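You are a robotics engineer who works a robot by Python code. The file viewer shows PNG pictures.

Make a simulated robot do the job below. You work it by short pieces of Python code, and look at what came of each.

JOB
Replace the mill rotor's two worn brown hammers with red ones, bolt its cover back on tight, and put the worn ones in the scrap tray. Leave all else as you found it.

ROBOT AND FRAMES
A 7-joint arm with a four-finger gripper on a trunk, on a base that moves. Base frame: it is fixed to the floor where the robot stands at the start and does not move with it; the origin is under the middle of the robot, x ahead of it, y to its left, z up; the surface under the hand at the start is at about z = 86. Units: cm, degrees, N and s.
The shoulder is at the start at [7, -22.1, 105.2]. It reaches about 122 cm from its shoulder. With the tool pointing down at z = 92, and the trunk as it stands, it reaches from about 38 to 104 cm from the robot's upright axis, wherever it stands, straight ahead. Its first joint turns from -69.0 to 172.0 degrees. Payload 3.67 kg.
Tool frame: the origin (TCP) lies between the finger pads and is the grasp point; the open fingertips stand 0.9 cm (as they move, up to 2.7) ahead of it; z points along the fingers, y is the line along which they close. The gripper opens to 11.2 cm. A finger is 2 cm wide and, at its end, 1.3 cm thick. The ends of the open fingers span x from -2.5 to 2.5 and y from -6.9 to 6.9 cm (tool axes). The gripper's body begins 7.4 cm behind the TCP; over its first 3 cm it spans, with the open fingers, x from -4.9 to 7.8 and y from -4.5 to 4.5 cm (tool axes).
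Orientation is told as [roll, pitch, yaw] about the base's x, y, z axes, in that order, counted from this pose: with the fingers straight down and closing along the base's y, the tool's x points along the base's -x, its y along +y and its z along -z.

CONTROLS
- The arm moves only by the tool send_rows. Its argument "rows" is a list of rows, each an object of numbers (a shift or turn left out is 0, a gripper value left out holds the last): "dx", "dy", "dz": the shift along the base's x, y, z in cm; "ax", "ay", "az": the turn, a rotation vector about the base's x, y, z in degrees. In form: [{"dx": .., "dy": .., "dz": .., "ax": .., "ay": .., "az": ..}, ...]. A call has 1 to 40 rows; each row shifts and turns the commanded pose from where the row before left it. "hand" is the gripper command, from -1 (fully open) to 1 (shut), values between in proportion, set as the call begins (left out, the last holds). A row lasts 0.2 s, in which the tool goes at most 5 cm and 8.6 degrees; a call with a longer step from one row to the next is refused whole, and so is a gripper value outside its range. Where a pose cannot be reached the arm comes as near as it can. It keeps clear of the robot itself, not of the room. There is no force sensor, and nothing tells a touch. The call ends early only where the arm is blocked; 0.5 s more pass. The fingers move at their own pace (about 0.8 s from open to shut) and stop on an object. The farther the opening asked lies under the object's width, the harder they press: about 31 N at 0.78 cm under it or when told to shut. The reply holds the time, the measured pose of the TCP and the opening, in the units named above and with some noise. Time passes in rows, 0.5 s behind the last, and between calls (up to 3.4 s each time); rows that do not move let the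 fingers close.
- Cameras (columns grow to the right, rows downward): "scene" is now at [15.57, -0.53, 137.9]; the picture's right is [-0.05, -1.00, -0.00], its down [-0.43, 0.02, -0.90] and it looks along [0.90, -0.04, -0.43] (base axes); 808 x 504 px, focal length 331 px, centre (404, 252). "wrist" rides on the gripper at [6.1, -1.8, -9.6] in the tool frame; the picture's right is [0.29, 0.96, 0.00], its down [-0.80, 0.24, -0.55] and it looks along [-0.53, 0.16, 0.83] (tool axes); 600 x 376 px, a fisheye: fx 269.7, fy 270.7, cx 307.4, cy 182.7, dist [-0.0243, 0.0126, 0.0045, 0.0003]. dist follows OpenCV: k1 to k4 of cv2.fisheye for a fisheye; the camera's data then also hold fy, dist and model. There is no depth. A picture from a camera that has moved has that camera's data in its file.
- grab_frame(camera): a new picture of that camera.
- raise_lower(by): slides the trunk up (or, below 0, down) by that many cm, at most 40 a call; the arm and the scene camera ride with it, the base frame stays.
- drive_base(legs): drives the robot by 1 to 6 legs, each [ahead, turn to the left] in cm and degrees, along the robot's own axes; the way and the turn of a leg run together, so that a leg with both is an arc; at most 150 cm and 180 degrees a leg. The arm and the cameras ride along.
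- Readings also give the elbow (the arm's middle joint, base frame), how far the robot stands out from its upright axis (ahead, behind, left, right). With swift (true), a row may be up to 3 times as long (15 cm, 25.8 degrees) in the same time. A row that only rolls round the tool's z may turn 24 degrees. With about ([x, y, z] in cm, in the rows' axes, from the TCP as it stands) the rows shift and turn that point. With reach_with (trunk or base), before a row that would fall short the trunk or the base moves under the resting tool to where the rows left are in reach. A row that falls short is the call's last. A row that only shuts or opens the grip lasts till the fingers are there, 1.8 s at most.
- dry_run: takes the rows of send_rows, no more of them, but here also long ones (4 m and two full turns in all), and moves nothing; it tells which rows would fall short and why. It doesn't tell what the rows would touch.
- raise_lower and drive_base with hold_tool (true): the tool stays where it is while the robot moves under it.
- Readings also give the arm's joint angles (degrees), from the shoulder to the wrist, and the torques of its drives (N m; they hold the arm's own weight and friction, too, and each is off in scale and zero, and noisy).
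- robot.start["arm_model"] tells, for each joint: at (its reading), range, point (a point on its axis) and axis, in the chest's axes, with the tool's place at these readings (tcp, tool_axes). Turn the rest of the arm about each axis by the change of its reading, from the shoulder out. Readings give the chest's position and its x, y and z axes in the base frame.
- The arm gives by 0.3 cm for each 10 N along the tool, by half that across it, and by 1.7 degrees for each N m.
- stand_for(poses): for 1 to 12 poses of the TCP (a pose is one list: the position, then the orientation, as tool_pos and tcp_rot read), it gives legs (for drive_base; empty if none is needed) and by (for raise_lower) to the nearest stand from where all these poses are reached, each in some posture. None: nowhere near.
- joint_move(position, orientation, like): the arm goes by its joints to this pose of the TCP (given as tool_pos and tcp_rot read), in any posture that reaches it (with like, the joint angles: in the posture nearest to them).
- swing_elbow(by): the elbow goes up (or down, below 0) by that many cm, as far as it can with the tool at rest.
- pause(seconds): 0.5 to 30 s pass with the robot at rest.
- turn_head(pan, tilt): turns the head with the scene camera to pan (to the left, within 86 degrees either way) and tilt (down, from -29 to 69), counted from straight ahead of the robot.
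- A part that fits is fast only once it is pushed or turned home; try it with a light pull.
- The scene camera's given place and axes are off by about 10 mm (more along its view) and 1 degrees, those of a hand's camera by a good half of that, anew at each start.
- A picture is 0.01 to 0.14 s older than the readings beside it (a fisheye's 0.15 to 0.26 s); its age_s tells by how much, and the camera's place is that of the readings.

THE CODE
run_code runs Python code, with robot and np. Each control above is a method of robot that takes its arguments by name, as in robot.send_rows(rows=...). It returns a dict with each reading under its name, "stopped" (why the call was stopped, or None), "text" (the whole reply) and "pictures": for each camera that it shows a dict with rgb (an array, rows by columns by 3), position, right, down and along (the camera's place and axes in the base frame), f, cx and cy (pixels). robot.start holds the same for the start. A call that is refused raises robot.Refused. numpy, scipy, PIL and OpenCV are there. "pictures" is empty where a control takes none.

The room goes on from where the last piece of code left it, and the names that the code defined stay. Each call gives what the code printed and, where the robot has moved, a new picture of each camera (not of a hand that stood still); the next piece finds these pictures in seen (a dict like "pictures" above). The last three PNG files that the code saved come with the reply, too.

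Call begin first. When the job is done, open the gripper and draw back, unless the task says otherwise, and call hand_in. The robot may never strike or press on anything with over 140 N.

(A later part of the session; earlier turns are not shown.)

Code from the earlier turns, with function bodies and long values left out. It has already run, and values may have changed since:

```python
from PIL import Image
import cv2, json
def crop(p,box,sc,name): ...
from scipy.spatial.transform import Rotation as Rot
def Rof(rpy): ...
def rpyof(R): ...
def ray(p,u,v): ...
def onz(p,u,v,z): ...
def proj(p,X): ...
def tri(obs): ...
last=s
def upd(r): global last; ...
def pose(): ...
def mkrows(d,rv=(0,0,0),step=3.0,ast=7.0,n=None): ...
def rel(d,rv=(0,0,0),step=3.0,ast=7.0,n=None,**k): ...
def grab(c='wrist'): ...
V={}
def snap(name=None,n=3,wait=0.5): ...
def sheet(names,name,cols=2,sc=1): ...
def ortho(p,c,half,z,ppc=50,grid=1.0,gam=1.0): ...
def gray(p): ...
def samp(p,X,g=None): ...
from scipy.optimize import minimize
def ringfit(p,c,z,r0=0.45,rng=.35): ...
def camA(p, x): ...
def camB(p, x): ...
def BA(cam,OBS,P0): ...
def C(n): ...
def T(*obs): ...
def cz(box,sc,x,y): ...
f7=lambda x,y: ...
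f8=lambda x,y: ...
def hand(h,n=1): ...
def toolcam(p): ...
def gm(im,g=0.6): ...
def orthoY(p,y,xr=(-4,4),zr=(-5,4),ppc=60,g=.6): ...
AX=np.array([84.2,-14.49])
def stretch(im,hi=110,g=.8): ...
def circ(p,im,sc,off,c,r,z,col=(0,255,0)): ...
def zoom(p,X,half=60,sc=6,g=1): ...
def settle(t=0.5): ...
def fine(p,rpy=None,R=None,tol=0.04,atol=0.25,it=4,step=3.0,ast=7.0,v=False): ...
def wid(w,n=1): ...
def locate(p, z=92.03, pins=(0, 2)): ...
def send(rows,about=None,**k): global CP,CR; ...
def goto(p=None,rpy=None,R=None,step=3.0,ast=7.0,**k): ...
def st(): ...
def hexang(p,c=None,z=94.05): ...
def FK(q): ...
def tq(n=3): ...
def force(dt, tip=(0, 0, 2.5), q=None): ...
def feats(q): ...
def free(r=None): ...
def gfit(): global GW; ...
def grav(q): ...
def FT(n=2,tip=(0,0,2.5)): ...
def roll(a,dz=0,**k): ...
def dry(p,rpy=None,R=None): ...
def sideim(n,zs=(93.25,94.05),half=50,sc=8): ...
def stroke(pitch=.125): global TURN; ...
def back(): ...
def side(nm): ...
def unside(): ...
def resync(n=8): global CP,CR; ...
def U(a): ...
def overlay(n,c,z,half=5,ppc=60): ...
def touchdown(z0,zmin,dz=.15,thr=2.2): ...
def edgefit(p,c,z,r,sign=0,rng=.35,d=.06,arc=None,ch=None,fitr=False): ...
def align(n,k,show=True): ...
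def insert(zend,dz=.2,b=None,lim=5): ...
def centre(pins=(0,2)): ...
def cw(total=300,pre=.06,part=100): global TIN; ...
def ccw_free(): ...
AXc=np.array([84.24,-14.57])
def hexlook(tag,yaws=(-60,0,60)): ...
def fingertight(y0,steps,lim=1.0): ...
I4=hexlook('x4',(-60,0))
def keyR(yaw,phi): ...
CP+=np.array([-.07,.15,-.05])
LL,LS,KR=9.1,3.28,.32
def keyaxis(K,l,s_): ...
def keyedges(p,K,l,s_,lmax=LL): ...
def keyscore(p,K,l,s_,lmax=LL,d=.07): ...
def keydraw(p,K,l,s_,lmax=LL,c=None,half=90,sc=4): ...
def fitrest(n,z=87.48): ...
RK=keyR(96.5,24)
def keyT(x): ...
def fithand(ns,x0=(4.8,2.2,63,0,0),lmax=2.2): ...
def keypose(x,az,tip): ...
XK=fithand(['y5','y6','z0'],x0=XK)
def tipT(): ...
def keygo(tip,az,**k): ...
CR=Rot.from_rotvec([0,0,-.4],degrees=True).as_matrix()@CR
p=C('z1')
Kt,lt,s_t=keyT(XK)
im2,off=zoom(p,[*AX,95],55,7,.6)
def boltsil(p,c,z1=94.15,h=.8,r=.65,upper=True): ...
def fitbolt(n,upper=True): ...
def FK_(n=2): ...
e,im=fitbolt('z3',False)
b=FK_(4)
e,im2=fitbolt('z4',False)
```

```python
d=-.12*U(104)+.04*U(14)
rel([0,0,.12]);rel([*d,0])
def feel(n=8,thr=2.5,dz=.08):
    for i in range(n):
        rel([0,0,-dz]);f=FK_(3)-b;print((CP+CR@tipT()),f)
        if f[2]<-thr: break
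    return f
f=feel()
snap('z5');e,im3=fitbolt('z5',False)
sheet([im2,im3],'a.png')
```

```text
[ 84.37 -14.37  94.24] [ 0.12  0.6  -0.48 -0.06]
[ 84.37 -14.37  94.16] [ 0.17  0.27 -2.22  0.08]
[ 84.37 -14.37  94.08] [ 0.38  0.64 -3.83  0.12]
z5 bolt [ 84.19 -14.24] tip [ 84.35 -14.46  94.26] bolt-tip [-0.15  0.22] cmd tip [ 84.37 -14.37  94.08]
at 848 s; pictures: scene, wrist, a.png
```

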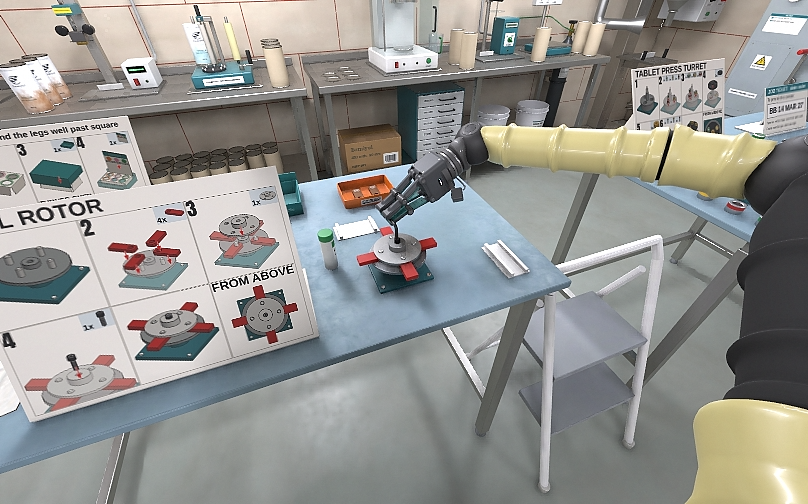

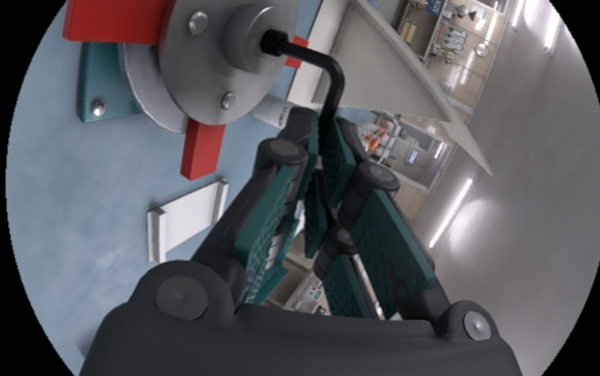

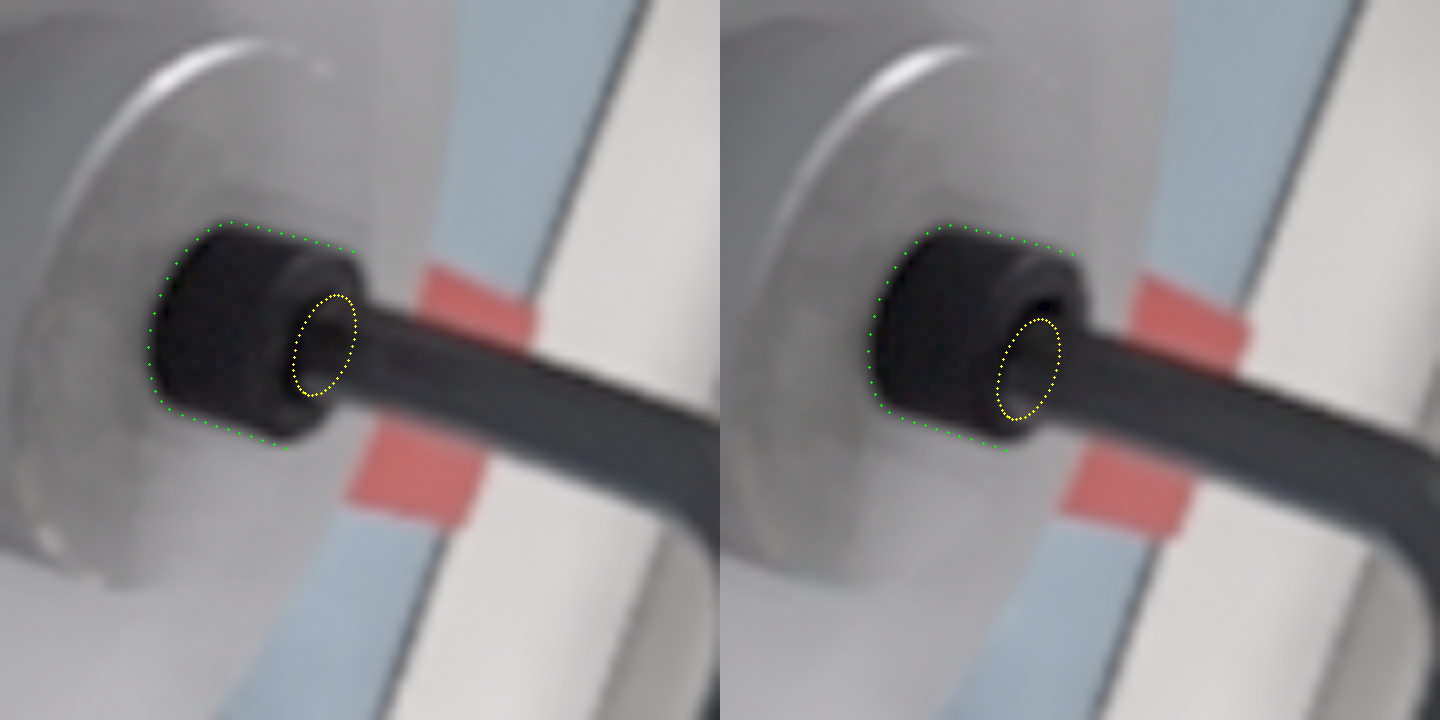

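```python
def tipoff(n):
    # offset (lateral, depth) of the head's top centre from the key tip, assuming they are level
    p=C(n);g=np.log(gray(p)+10);tip=p['P']+p['R']@tipT()
    def f(x,d):
        E,N=boltsil(p,x,z1=tip[2],r=.62,h=.76,upper=False);return -np.clip(samp(p,E+d*N,g)-samp(p,E-d*N,g),-.1,1.2).mean()
    x=tip[:2].copy()
    for d in(.3,.15,.06): x=minimize(f,x,args=(d,),method='Nelder-Mead',options=dict(initial_simplex=x+np.r_[np.zeros((1,2)),np.eye(2)*.1],xatol=1e-3)).x
    e=x-tip[:2];return np.array([e@U(14),e@U(104)])
print(tipoff('z4'),tipoff('z5'))
ims=[]
for i in range(6):
    rel([*(-.04*U(14)),0]);f=FK_(3)-b;snap('z6',n=2,wait=0);o=tipoff('z6');print(CP+CR@tipT(),f,o)
    ims.append(zoom(C('z6'),[*AX,94.3],25,8,.55)[0])
    if f[2]>-1.2 or o[0]>.04: break
sheet(ims,'a.png',3)
```

```text
[ 0.03 -0.09] [-0.12 -0.04]
[ 84.34 -14.38  94.08] [-1.49  0.19 -4.42  0.14] [-0.07 -0.02]
[ 84.3  -14.39  94.08] [-0.78 -0.24 -2.78  0.08] [-0.01  0.12]
[ 84.26 -14.4   94.08] [-1.28 -0.21 -2.47  0.04] [-0.    0.15]
[ 84.22 -14.41  94.08] [-1.14  0.03 -2.19 -0.01] [0.   0.16]
[ 84.18 -14.42  94.08] [-4.71 -0.93 -2.76 -0.07] [0.01 0.15]
[ 84.14 -14.43  94.08] [-4.64 -0.47 -2.65 -0.05] [0.01 0.16]
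at 857 s; pictures: scene, wrist, a.png
```

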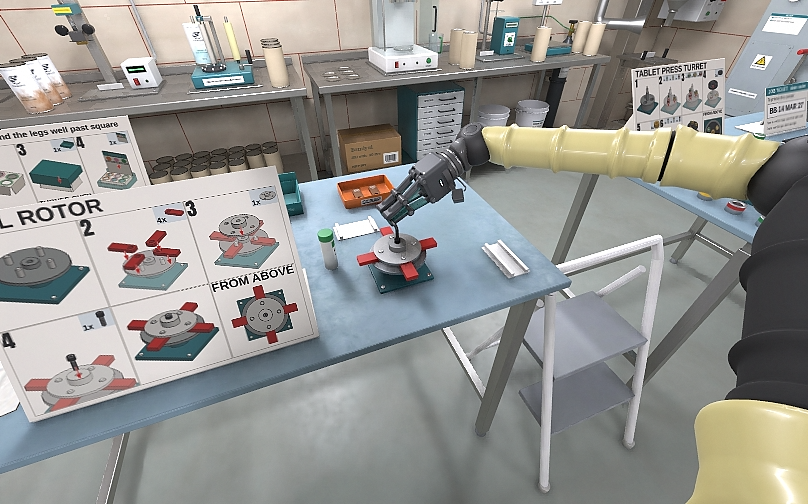

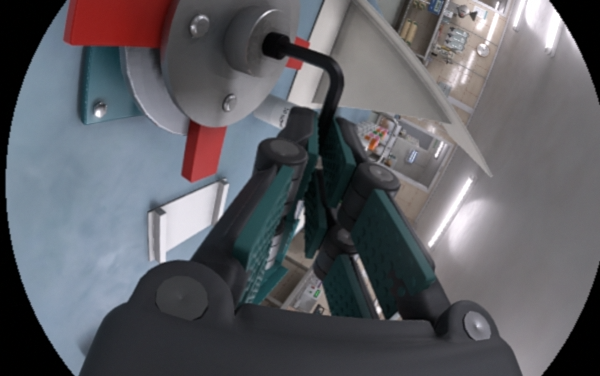

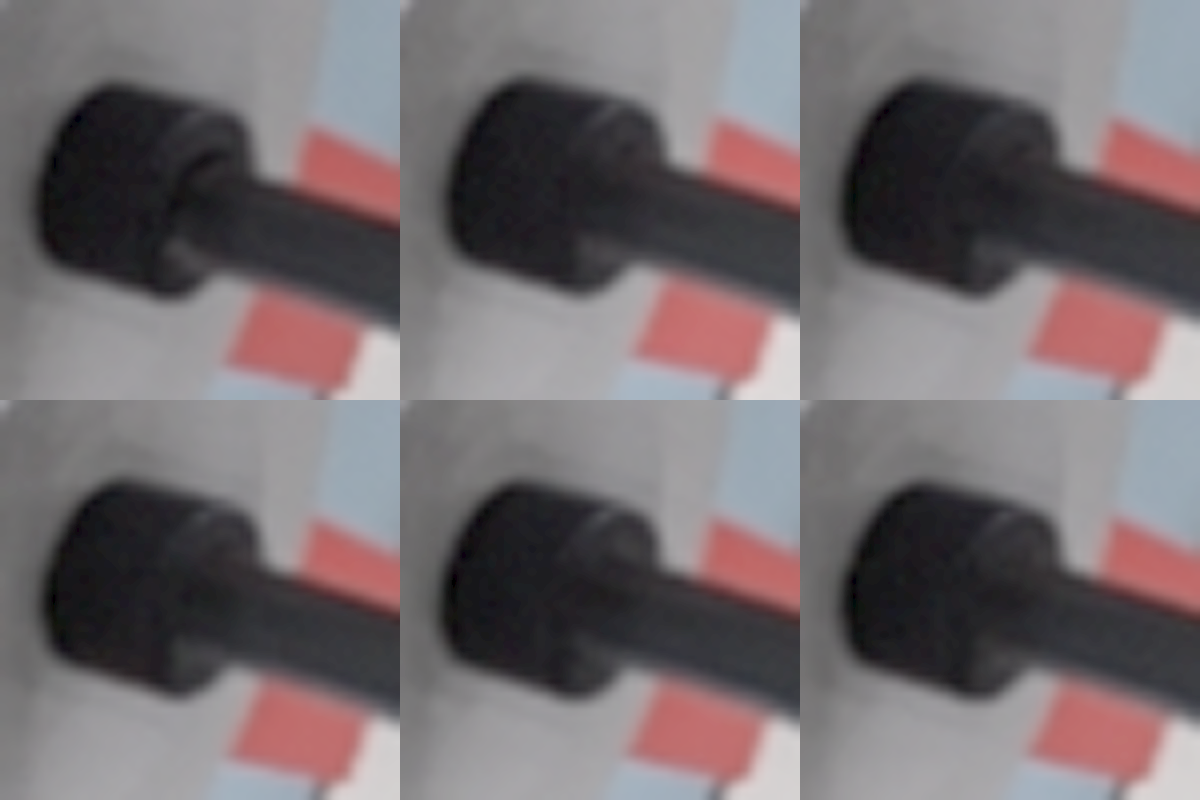

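```python
def tipw(): return CP+CR@tipT()
def twist(a,dz=0,n=None): return rel([0,0,dz],[0,0,a],about=tipT(),ast=3,n=n)
def rep(tag=''):
    f=FK_(3)-b;snap('z6',n=2,wait=0);o=tipoff('z6');print(tag,tipw(),round(rpyof(CR)[2],1),f,o,'in',round(o[1]*.68,2));return f,o
rel([*(.1*U(14)),0]);f,o=rep()
for i in range(7):
    rel([-f[0]/90,-f[1]/90,-.08]);f,o=rep()
    if f[2]<-5.5: break
Image.fromarray(zoom(C('z6'),[*AX,95],50,8,.55)[0]).save('a.png')
```

```text
[ 84.24 -14.41  94.08] 14.3 [-3.15 -0.51 -1.84 -0.02] [0.01 0.23] in 0.15
 [ 84.27 -14.4   94.  ] 14.3 [-2.3  -0.41 -2.66 -0.04] [0.01 0.31] in 0.21
 [ 84.3  -14.4   93.92] 14.3 [-1.98 -0.18 -2.47  0.01] [0.01 0.32] in 0.22
 [ 84.32 -14.4   93.84] 14.3 [ 0.71  0.15 -1.95  0.05] [0.02 0.43] in 0.29
 [ 84.31 -14.4   93.76] 14.3 [ 0.24  0.17 -2.77  0.11] [0.03 0.63] in 0.43
 [ 84.31 -14.4   93.68] 14.3 [-2.46 -0.81 -4.17  0.08] [0.03 0.65] in 0.44
 [ 84.34 -14.39  93.6 ] 14.3 [ 0.57  0.38 -3.78  0.15] [0.03 0.7 ] in 0.47
 [ 84.33 -14.4   93.52] 14.3 [ 0.38 -0.97 -4.58  0.17] [0.02 0.75] in 0.51
at 868 s; pictures: scene, wrist, a.png
```

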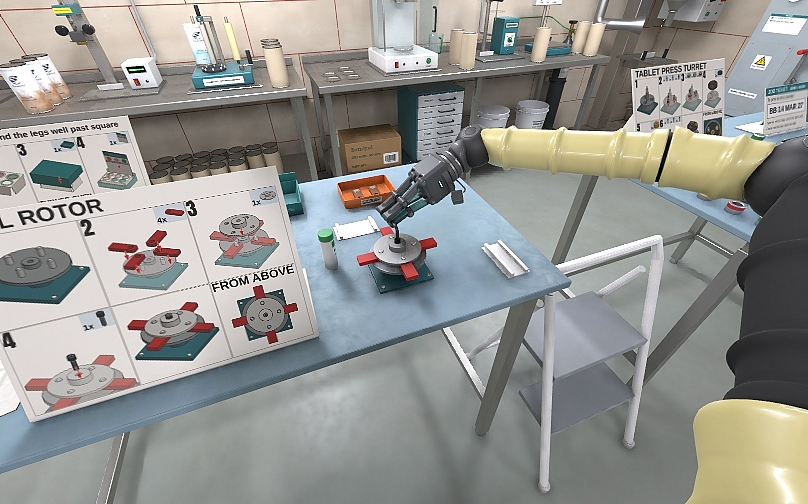

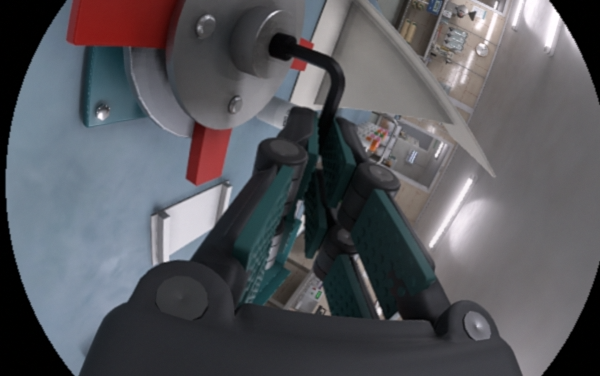

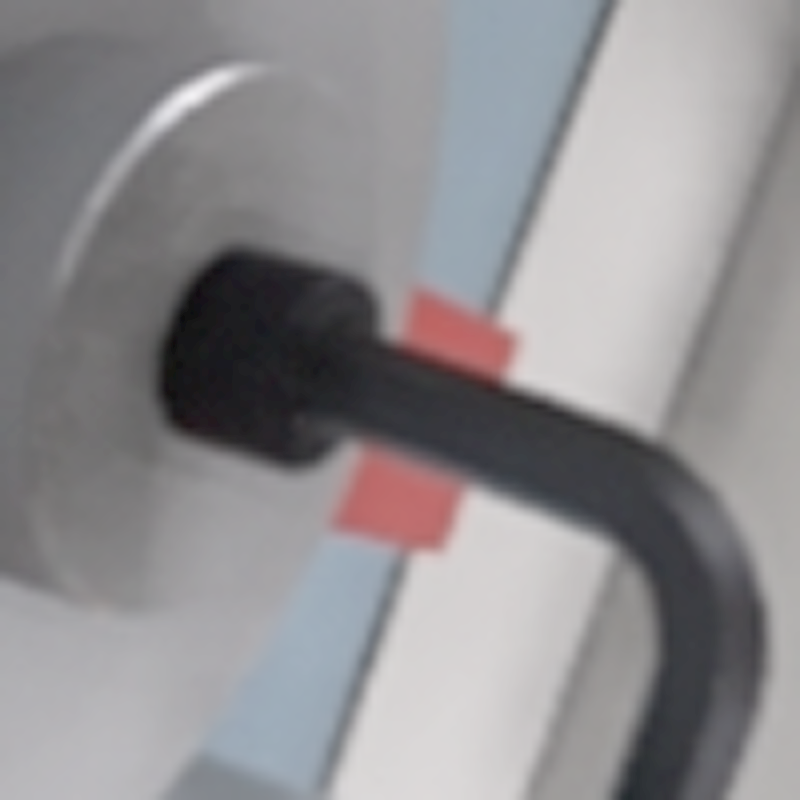

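```python
def wrench(n=4):
    d=tq(n)-grav(last['joint angles']);P,R,axs,pts=FK(last['joint angles']);X=P+R@tipT()
    J=np.c_[np.cross(axs,(X-pts)/100),axs];sg=np.array([.5,.55,.45,.42,.07,.08,.06])/np.sqrt(n)+np.array([.15,.15,.15,.15,.02,.02,.02])
    A=np.r_[J/sg[:,None],[[0,0,0,1/.25,0,0],[0,0,0,0,1/.25,0]]];y=np.r_[d/sg,0,0]
    return np.linalg.lstsq(A,y,rcond=None)[0]
rel([0,0,-.08]);print(wrench());
KL=[]
def kstep(a,dz=0):
    twist(a,dz);w=wrench(4);n='K%d'%len(KL);snap(n,n=2,wait=0);p=V[n]
    x=fithand([n],x0=XK) if 0 else None
    KL.append((rpyof(CR)[2],rpyof(p['R'])[2],w));print(n,'cmd az %.1f meas %.1f'%KL[-1][:2],'F',w[:3],'M',w[3:],'w',last['grip_width']);return w
kstep(0)
for i in range(6):
    w=kstep(-2)
    if w[5]<-1.0: break
    if np.hypot(*w[:2])>4: rel([-w[0]/100,-w[1]/100,0])
sheet([gm(V[n]['rgb'][0:170,200:400],.6) for n in['K0','K%d'%(len(KL)-1)]],'a.png',2,4)
```

```text
[-1.03 -1.93 -7.58  0.29  0.1  -0.17]
K0 cmd az 14.3 meas 14.0 F [-0.62 -2.16 -7.05] M [ 0.26  0.1  -0.12] w 0.66
K1 cmd az 12.3 meas 12.6 F [-1.29 -3.56 -6.77] M [ 0.28  0.17 -0.12] w 0.66
K2 cmd az 10.3 meas 10.8 F [-0.49 -6.61 -7.13] M [ 0.33  0.3  -0.57] w 0.66
K3 cmd az 8.3 meas 8.7 F [-1.09 -8.96 -4.89] M [ 0.44  0.19 -1.21] w 0.72
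at 878 s; pictures: scene, wrist, a.png
```

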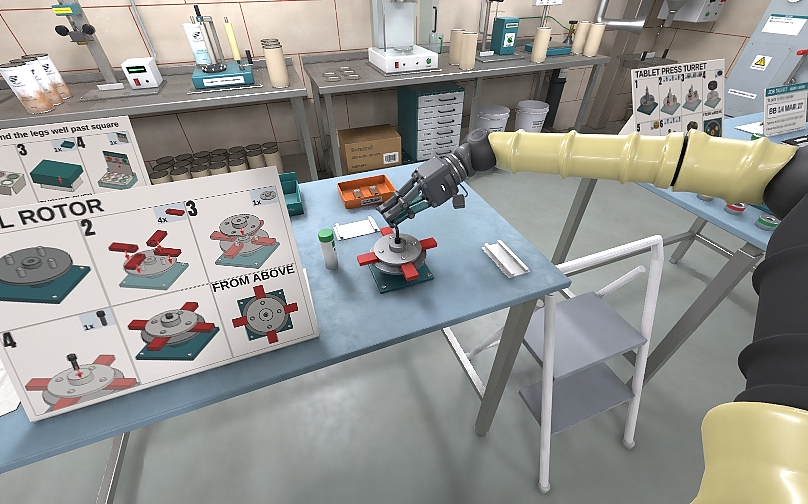

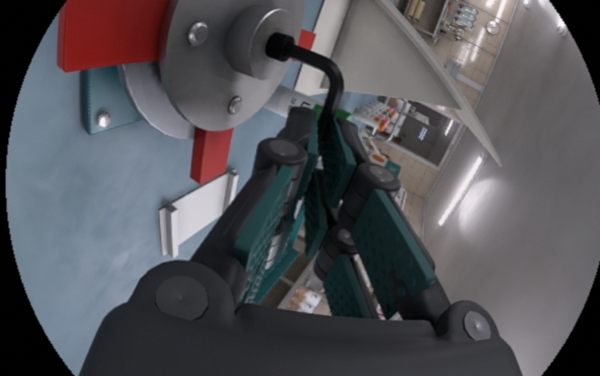

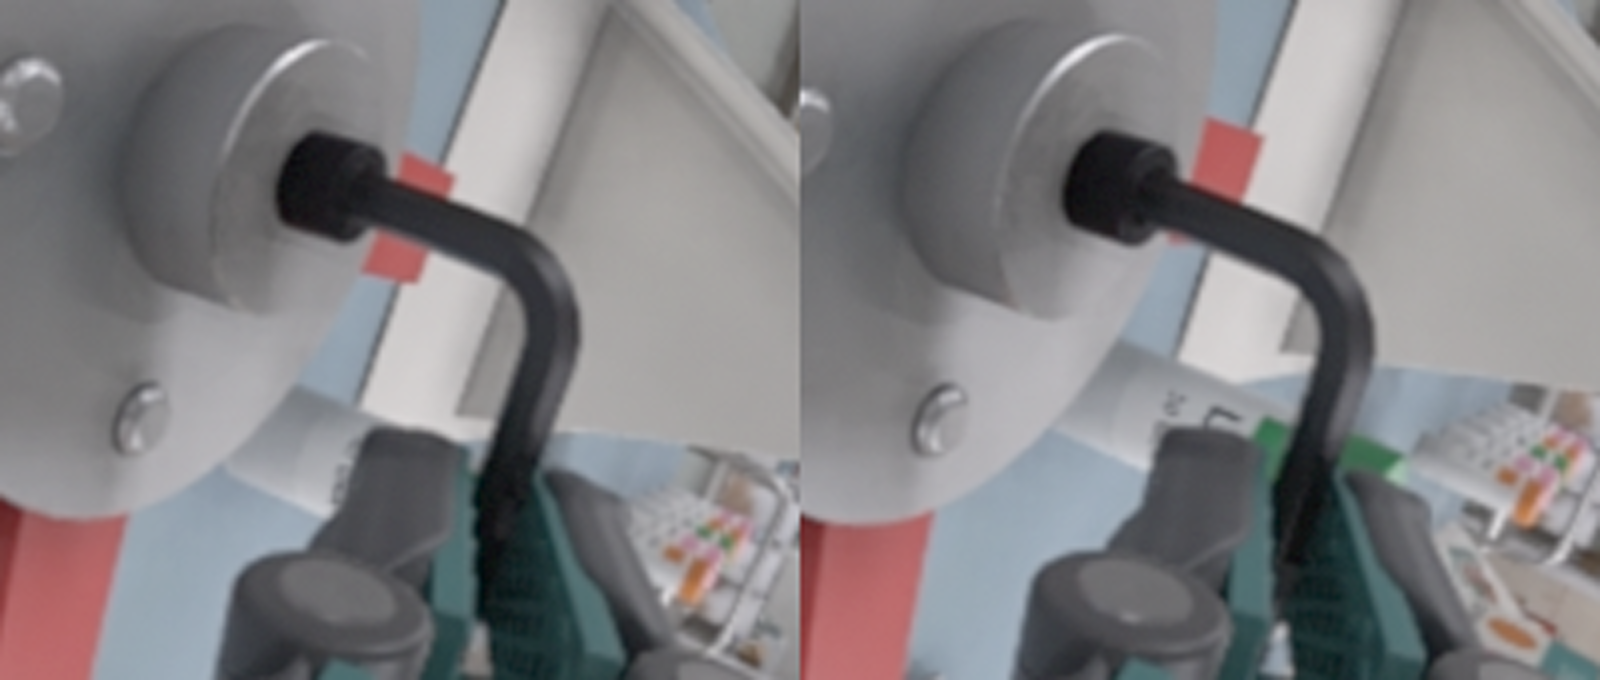

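```python
for i in range(5):
    w=kstep(-1)
    if w[5]<-1.75 or last['grip_width']>.85: break
sheet([gm(V[n]['rgb'][0:170,200:400],.6) for n in['K3','K%d'%(len(KL)-1)]],'a.png',2,4)
for n in['K0','K3','K%d'%(len(KL)-1)]: fithand([n],x0=XK)
```

```text
K4 cmd az 7.3 meas 7.8 F [-1.96 -9.49 -5.24] M [ 0.33  0.29 -1.11] w 0.72
K5 cmd az 6.3 meas 7.0 F [ -0.44 -10.36  -6.37] M [ 0.46  0.33 -1.32] w 0.75
K6 cmd az 5.3 meas 6.0 F [ -2.38 -10.78  -7.29] M [ 0.4   0.33 -1.45] w 0.75
K7 cmd az 4.3 meas 5.1 F [ -2.33 -11.3   -6.89] M [ 0.4   0.28 -1.43] w 0.8
K8 cmd az 3.3 meas 3.9 F [ -1.63 -11.63  -7.37] M [ 0.31  0.31 -1.2 ] w 0.86
['K0'] [ 5.01  1.99 98.55 -1.27  0.13] -0.8721118096133497
['K3'] [ 4.73  1.94 46.44  1.9   0.13] -0.8852786814014425
['K8'] [ 4.82  1.69 90.93 -1.6  -0.08] -0.706192714339746
at 888 s; pictures: scene, wrist, a.png
```

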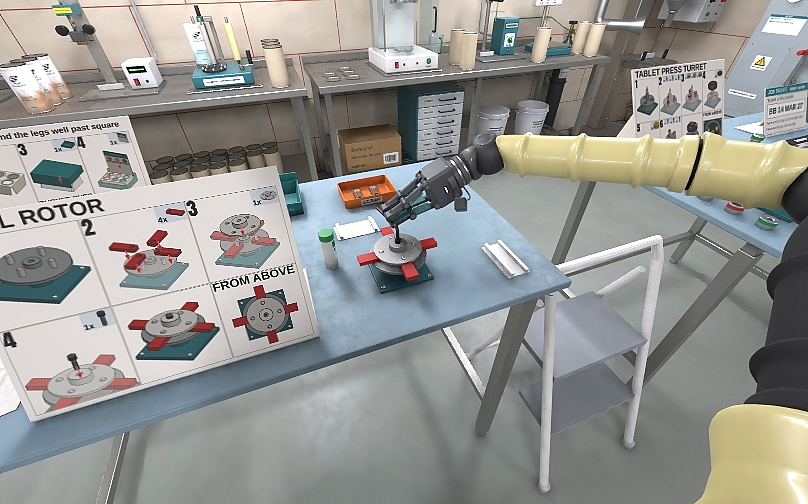

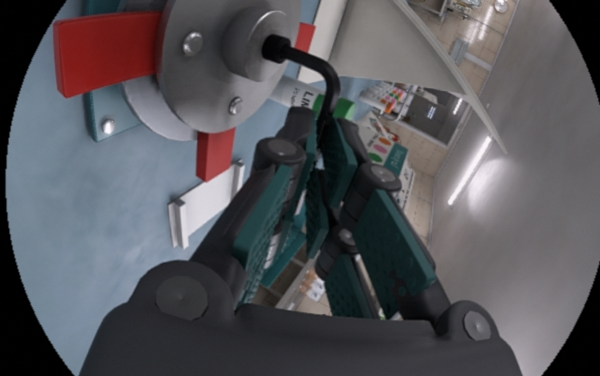

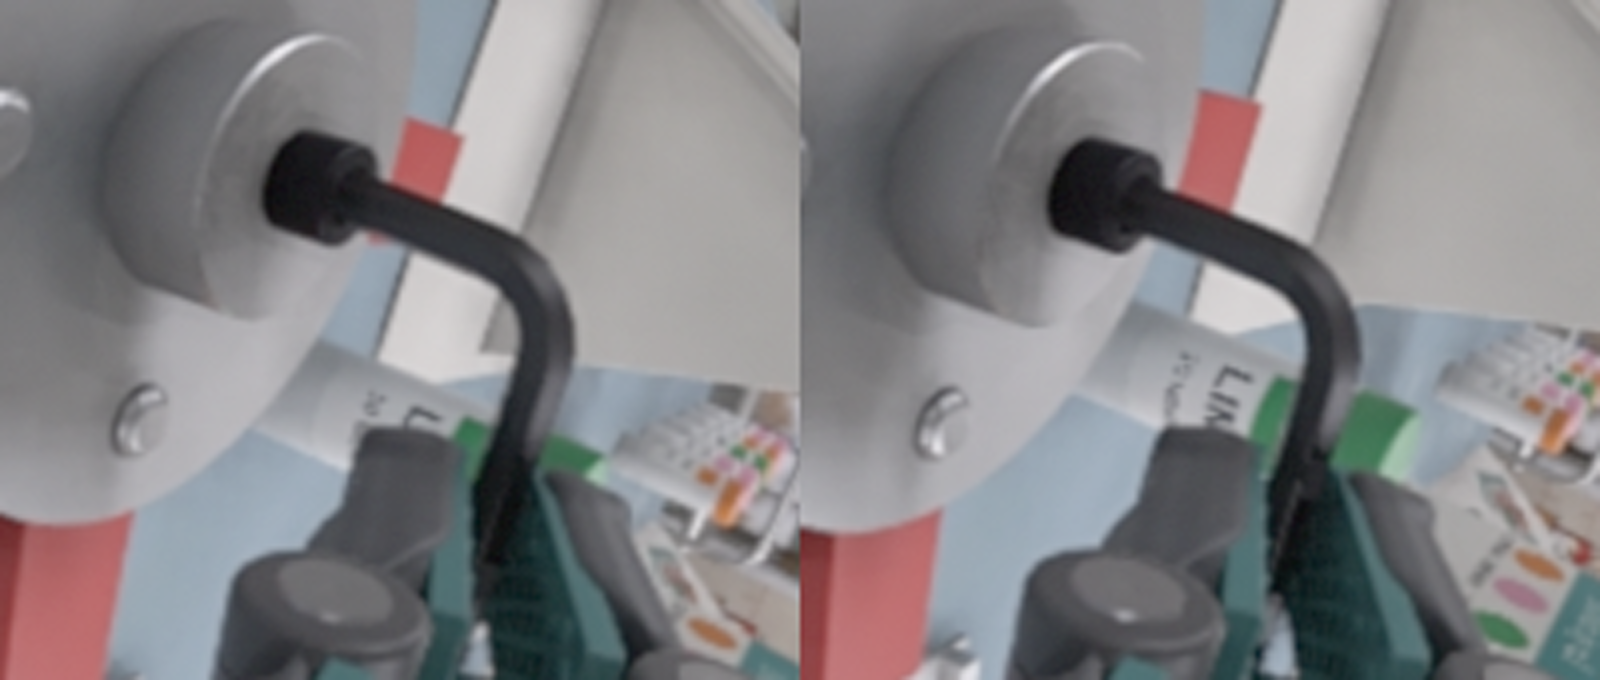

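```python
for i in range(8):
    w=kstep(1.5 if i<2 else 1.0)
    if w[5]>-.2: break
for i in range(7):
    rel([-w[0]/100,-w[1]/100,.15]);w=wrench(3);print(tipw(),w,last['grip_width'])
    if w[2]>8: break
snap('z9');Image.fromarray(gm(V['z9']['rgb'][0:170,200:400],.6)).resize((800,680),Image.BICUBIC).save('a.png')
```

```text
K9 cmd az 4.8 meas 5.1 F [-1.07 -8.   -9.27] M [ 0.32  0.45 -0.83] w 0.81
K10 cmd az 6.3 meas 6.3 F [-1.21 -6.31 -8.72] M [ 0.22  0.42 -0.68] w 0.76
K11 cmd az 7.3 meas 7.6 F [ 0.08 -5.21 -8.32] M [ 0.22  0.46 -0.49] w 0.74
K12 cmd az 8.3 meas 8.5 F [-0.48 -4.73 -6.91] M [ 0.19  0.37 -0.4 ] w 0.74
K13 cmd az 9.3 meas 9.4 F [-2.29 -3.09 -6.43] M [ 0.12  0.29 -0.37] w 0.68
K14 cmd az 10.3 meas 10.3 F [-1.18 -3.07 -6.31] M [ 0.08  0.33 -0.2 ] w 0.68
[ 84.35 -14.3   93.59] [ 0.46 -2.35 -2.15 -0.05  0.27 -0.07] 0.68
[ 84.34 -14.28  93.74] [ 0.18 -1.99  1.76 -0.03 -0.12 -0.29] 0.68
[ 84.34 -14.26  93.89] [0.9  1.11 0.77 0.05 0.13 0.21] 0.68
[ 84.33 -14.27  94.04] [-1.25  0.58  0.68 -0.11 -0.07 -0.11] 0.68
[ 84.35 -14.27  94.19] [ 0.18 -0.22 -0.64  0.27  0.09  0.06] 0.68
[ 84.34 -14.27  94.34] [-0.49 -0.46  0.12  0.05 -0.02 -0.09] 0.68
[ 84.35 -14.27  94.49] [-0.02  0.29 -0.02 -0.07 -0.02  0.02] 0.68
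at 911 s; pictures: scene, wrist, a.png
```

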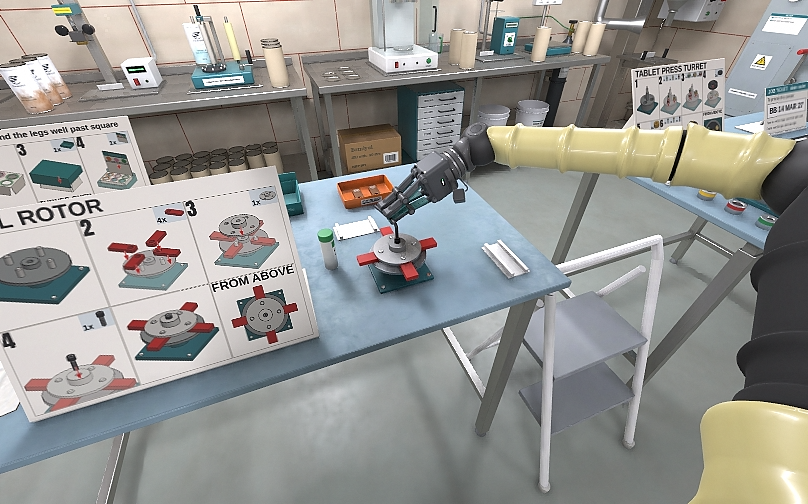

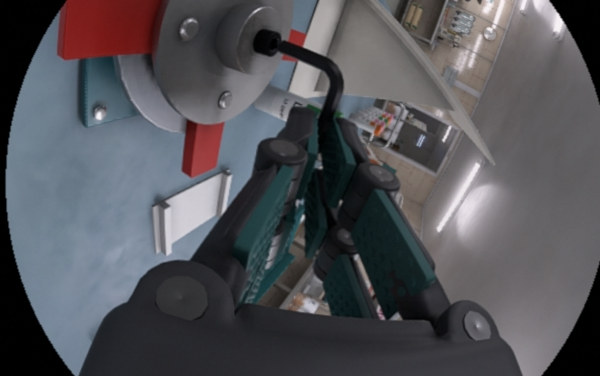

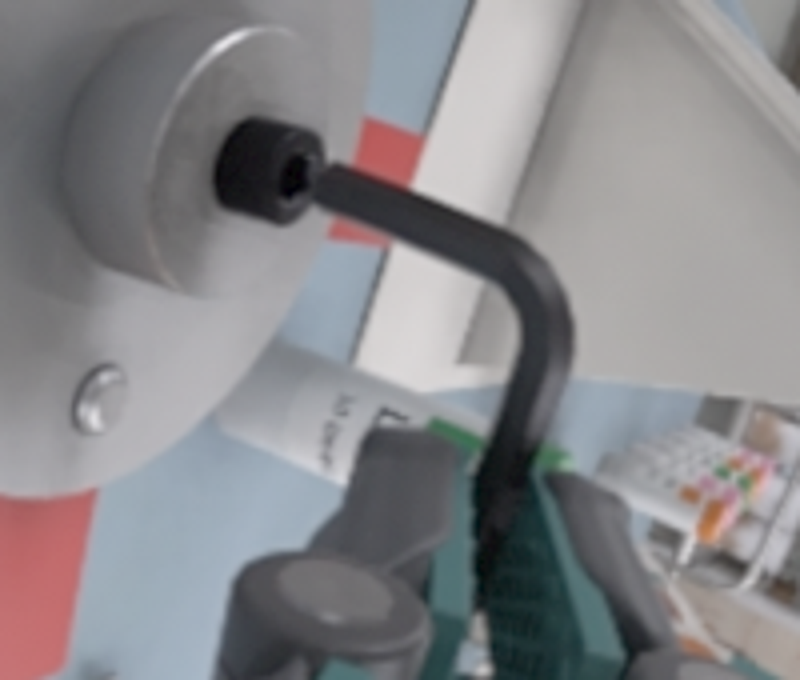

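```python
rel([0,0,6],step=1.5)
goto([90,-16,106],[0,0,14],ast=5);goto([92,-16,106],[0,0,60]);goto([97,-12,102],R=RK);snap('z10');st()
goto([98.6,-7.4,93],R=RK,step=2);snap('z11');st()
XK2=fithand(['z10','z11'],x0=XK);fithand(['z10'],x0=XK);fithand(['z11'],x0=XK)
sheet([keydraw(toolcam(V[n]),*keyT(XK2),lmax=2.2,half=70,sc=4) for n in['z10','z11']],'a.png')
```

```text
t 918.8 cmd [ 97. -12. 102.] [-24.    0.   96.5] err [-0.    0.23  0.06] [ 0.08  0.21 -0.3 ] w 0.68 q [129.8, 36.5, 57.6, 105.9, -81.7, -62.7, -32.0] tq [38.58, -9.33, 17.65, -8.22, -0.16, 0.66, 0.0]
t 921.0 cmd [98.6 -7.4 93. ] [-24.    0.   96.5] err [-0.17  0.11  0.11] [-0.1  -0.01 -0.2 ] w 0.68 q [124.0, 30.6, 54.8, 105.2, -88.0, -56.4, -24.8] tq [41.4, -5.84, 16.45, -7.29, -0.52, 0.75, -0.13]
['z10', 'z11'] [ 5.23  1.95 58.01  2.46  0.09] -0.4426686128680054
['z10'] [ 5.23  1.98 58.03  2.38  0.09] -0.44692999229245195
['z11'] [ 5.24  1.96 57.99  2.39  0.09] -0.43866430078942176
at 921 s; pictures: scene, wrist, a.png
```

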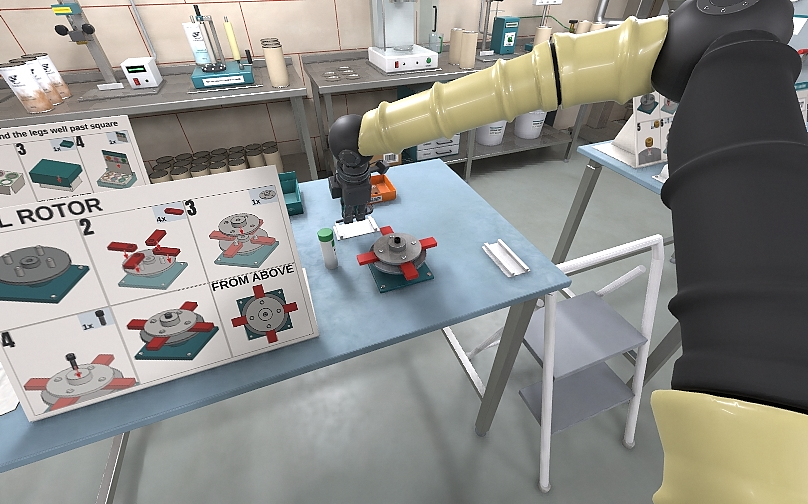

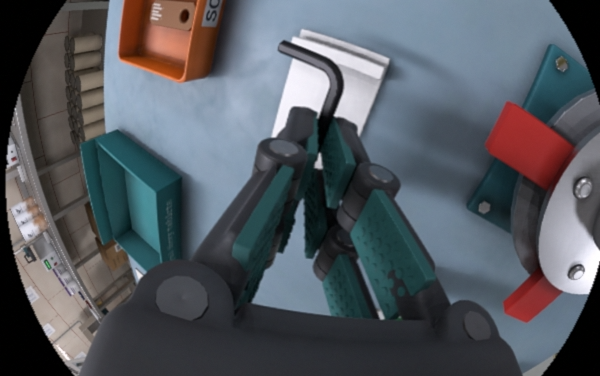

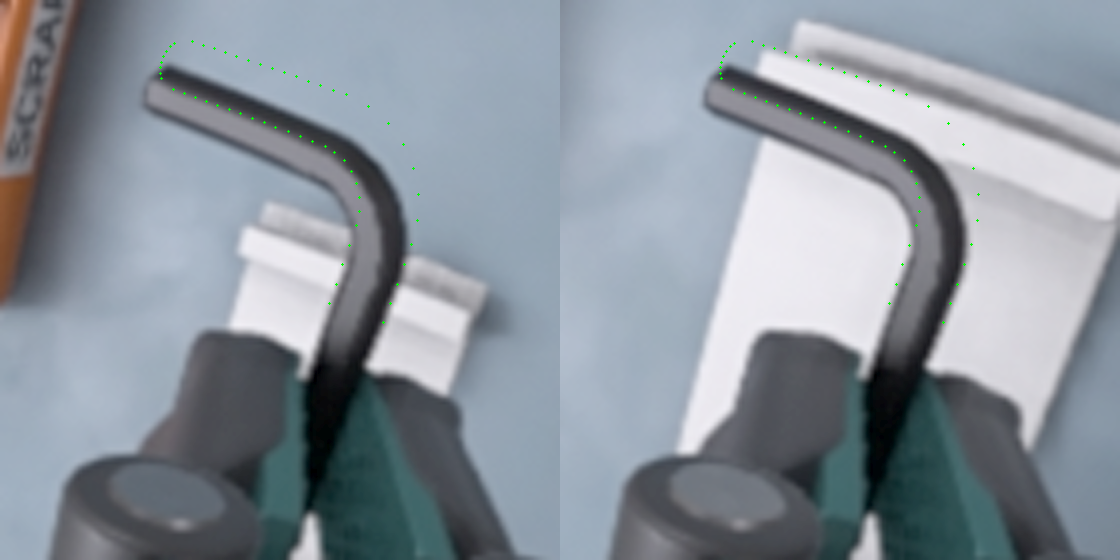

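```python
def fithand2(ns,x0,lmax=2.2):
    ps=[toolcam(V[n]) for n in ns]
    f=lambda x,d:-np.mean([keyscore(p,*keyT(x),lmax=lmax,d=d) for p in ps])+.01*((x[1]-2.2)/.5)**2+.002*(x[3]/3)**2+.01*((x[4]-.05)/.1)**2
    x=np.array(x0,float)
    for d in(.1,.07,.07):
        o=minimize(f,x,args=(d,),method='Nelder-Mead',options=dict(initial_simplex=x+np.r_[np.zeros((1,5)),np.diag([.05,.1,3,2,.04])]));x=o.x
    return o.fun,x
res=sorted([fithand2(['z10','z11'],(4.8,2.2,62,a,.08)) for a in(-6,0,4,8)],key=lambda t:t[0]);print(res)
XK2=res[0][1]
sheet([keydraw(toolcam(V[n]),*keyT(XK2),lmax=2.2,half=70,sc=4) for n in['z10','z11']],'a.png')
```

```text
[(np.float64(-0.9103970687240092), array([ 4.81,  1.66, 59.66,  5.36,  0.07])), (np.float64(-0.91039699680047), array([ 4.81,  1.66, 59.66,  5.35,  0.07])), (np.float64(-0.9103961399042181), array([ 4.81,  1.66, 59.67,  5.35,  0.07])), (np.float64(-0.9103943352454692), array([ 4.81,  1.67, 59.7 ,  5.38,  0.07]))]
at 921 s; pictures: a.png
```

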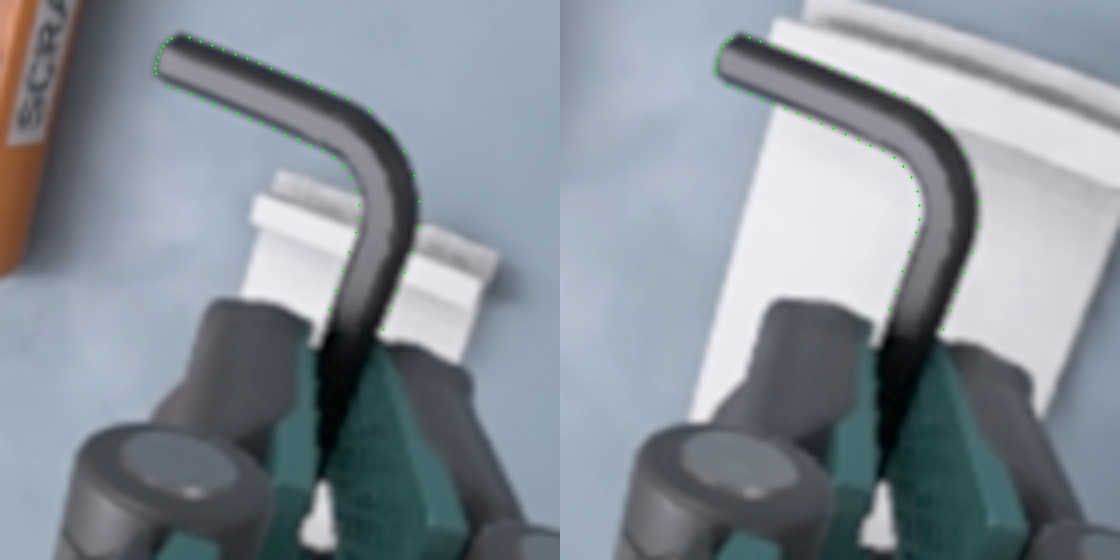

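```python
Kt,lt,s_t=keyT(XK2);l0=np.r_[U(96.3),0];s0=np.r_[U(6.3),0]
sw=s0*np.cos(np.radians(3))-np.array([0,0,np.sin(np.radians(3))])
Rp=np.stack([l0,sw,np.cross(l0,sw)],1)@np.stack([lt,s_t,np.cross(lt,s_t)],1).T
CP+=np.array([-.08,.12,.05])
KK=np.array([100.04,-12.08,87.48]);Pp=KK-Rp@Kt;print(Pp,rpyof(Rp))
goto(Pp+[0,0,1.2],R=Rp,step=1,ast=3);snap('z12');free();free(settle());gfit();st()
p=C('z12');print('key corner',p['P']+p['R']@Kt)
im,off=zoom(p,KK+2*l0+s0,80,5,.7)
for X in[(104.6,-11.9),(104.45,-11.15),(98.45,-11.81),(98.55,-12.58)]:
    cv2.circle(im,tuple(np.round((proj(p,[*X,87.15])[0]-off+.5)*5).astype(int)),3,(255,0,0),-1)
Image.fromarray(im).save('a.png')
```

```text
[98.63 -7.57 89.38] [-27.44  -4.76  98.77]
gfit 183 [0.48 0.55 0.44 0.42 0.07 0.08 0.06]
t 923.1 cmd [98.63 -7.57 90.58] [-27.44  -4.76  98.77] err [-0.11 -0.01 -0.06] [-0.05 -0.06 -0.07] w 0.68 q [121.8, 33.9, 54.6, 107.6, -93.4, -49.7, -23.0] tq [40.81, -7.15, 17.0, -6.24, -0.34, 0.75, -0.03]
key corner [ 99.91 -12.09  88.63]
at 923 s; pictures: scene, wrist, a.png
```

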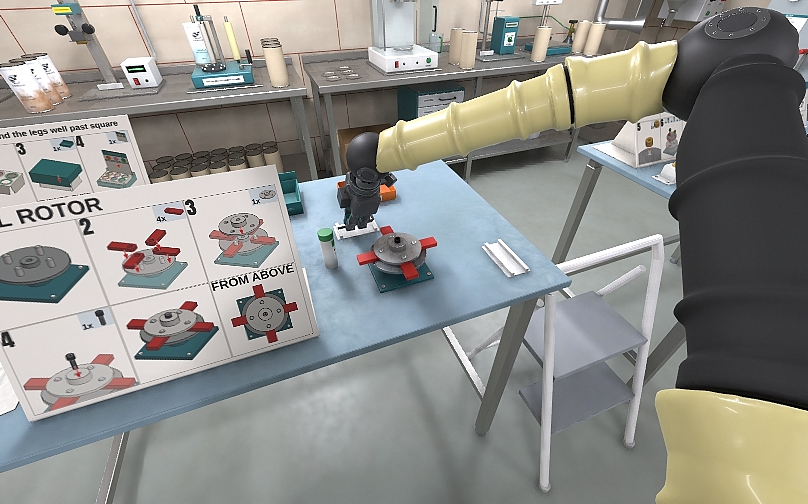

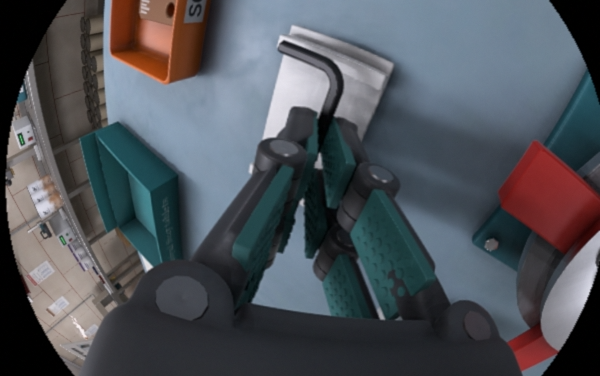

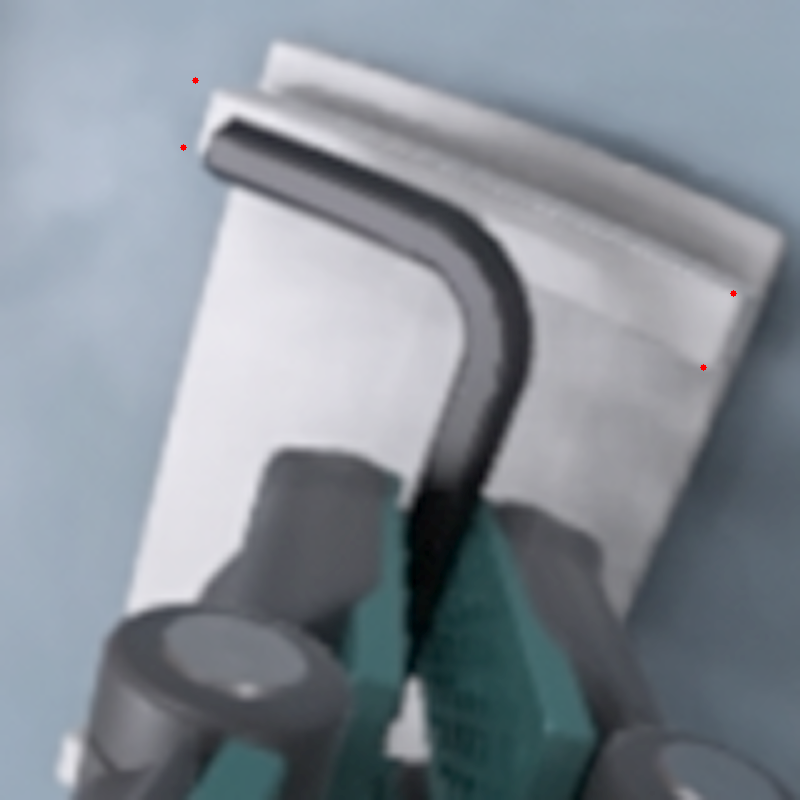

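```python
touchdown(CP[2]-.6,88.9,dz=.1,thr=1.8);snap('z13');print(CP-Pp)
rel([0,0,.04]);wid(1.3);print(last['grip_width'],FT(2));snap('z14')
rel(-CR[:,2]*2.2,step=.5);wid(3);rel([0,0,3]);snap('z15');print(fitrest('z15'),'orig',fitrest('y1'))
sheet([gm(V[n]['rgb'][0:240,190:440],.8) for n in['z13','z14','z15']],'a.png',3,2)
```

```text
89.88 [ 0.8   0.15 -0.91  0.07]
89.78 [ 0.7   0.36 -0.3   0.06]
89.68 [ 0.6  -0.76 -2.6   0.04]
[ 0.  -0.   0.3]
1.3 [-0.03  0.02 -0.5  -0.09]
[100.27 -12.09  95.38] orig [100.06 -12.15  96.18]
at 933 s; pictures: scene, wrist, a.png
```

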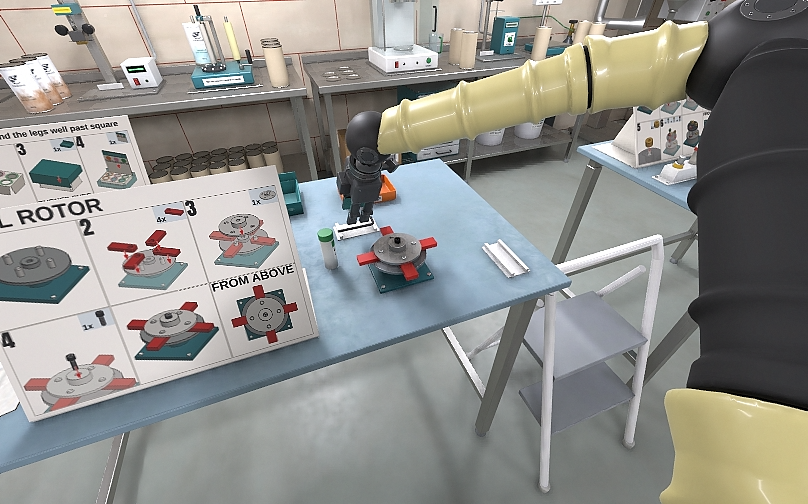

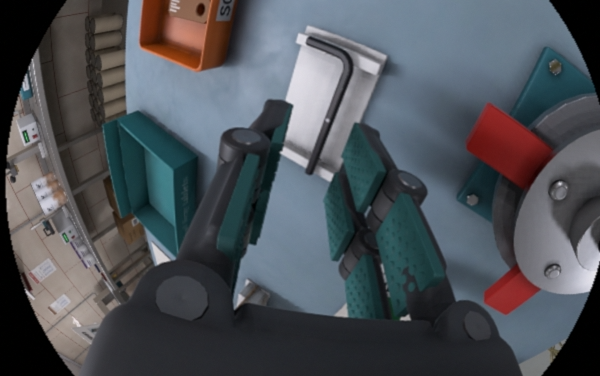

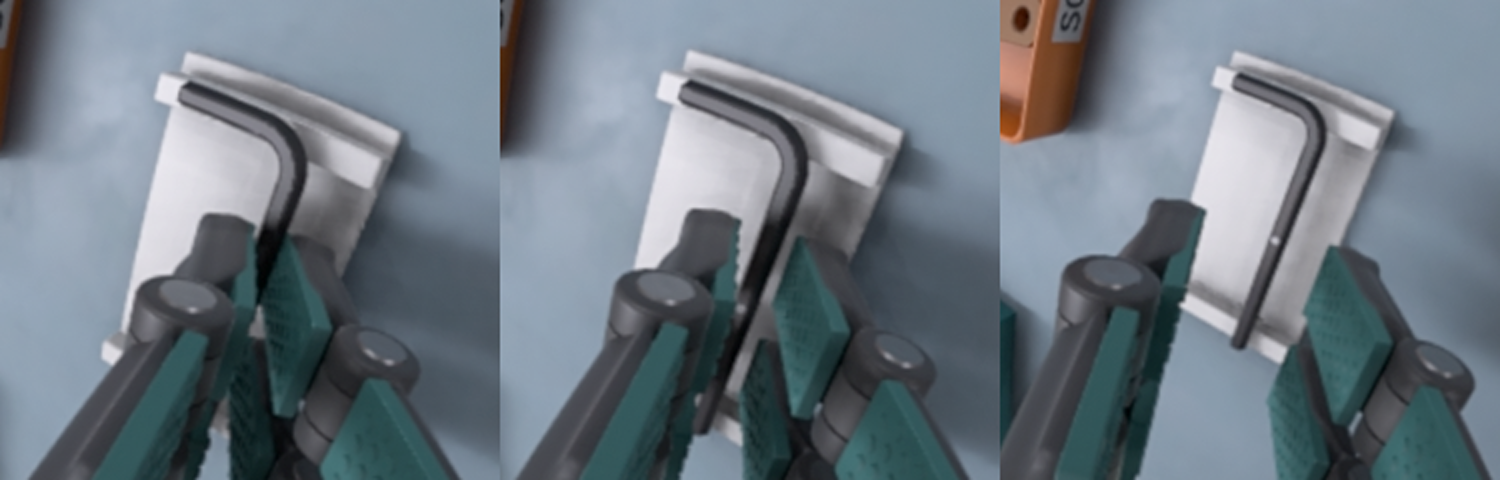

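```python
goto([95,-12,101],[0,0,60]);goto([89,-14,100],[0,0,0])
I5=hexlook('x5',(-60,0));sheet(I4+I5,'a.png',4)
goto([*AXc,99],[0,0,0]);side('h5');sheet([sideim('h4'),sideim('h5')],'b.png')
goto([84.2,-17.5,101]);goto([86,-14.5,103],[0,0,60]);goto([87,-14.5,103],[0,10,6.5]);snap('fin')
Image.fromarray(ortho(C('fin'),AX,10,91.5,40,grid=0)).save('c.png')
```

```text
-60 (23.2, 0.9, array([ 84.36, -14.39,  94.15]))
0 (14.2, 2.9, array([ 84.36, -14.33,  94.15]))
hex 16.198021313120343
at 963 s; pictures: scene, wrist, a.png, b.png, c.png
```

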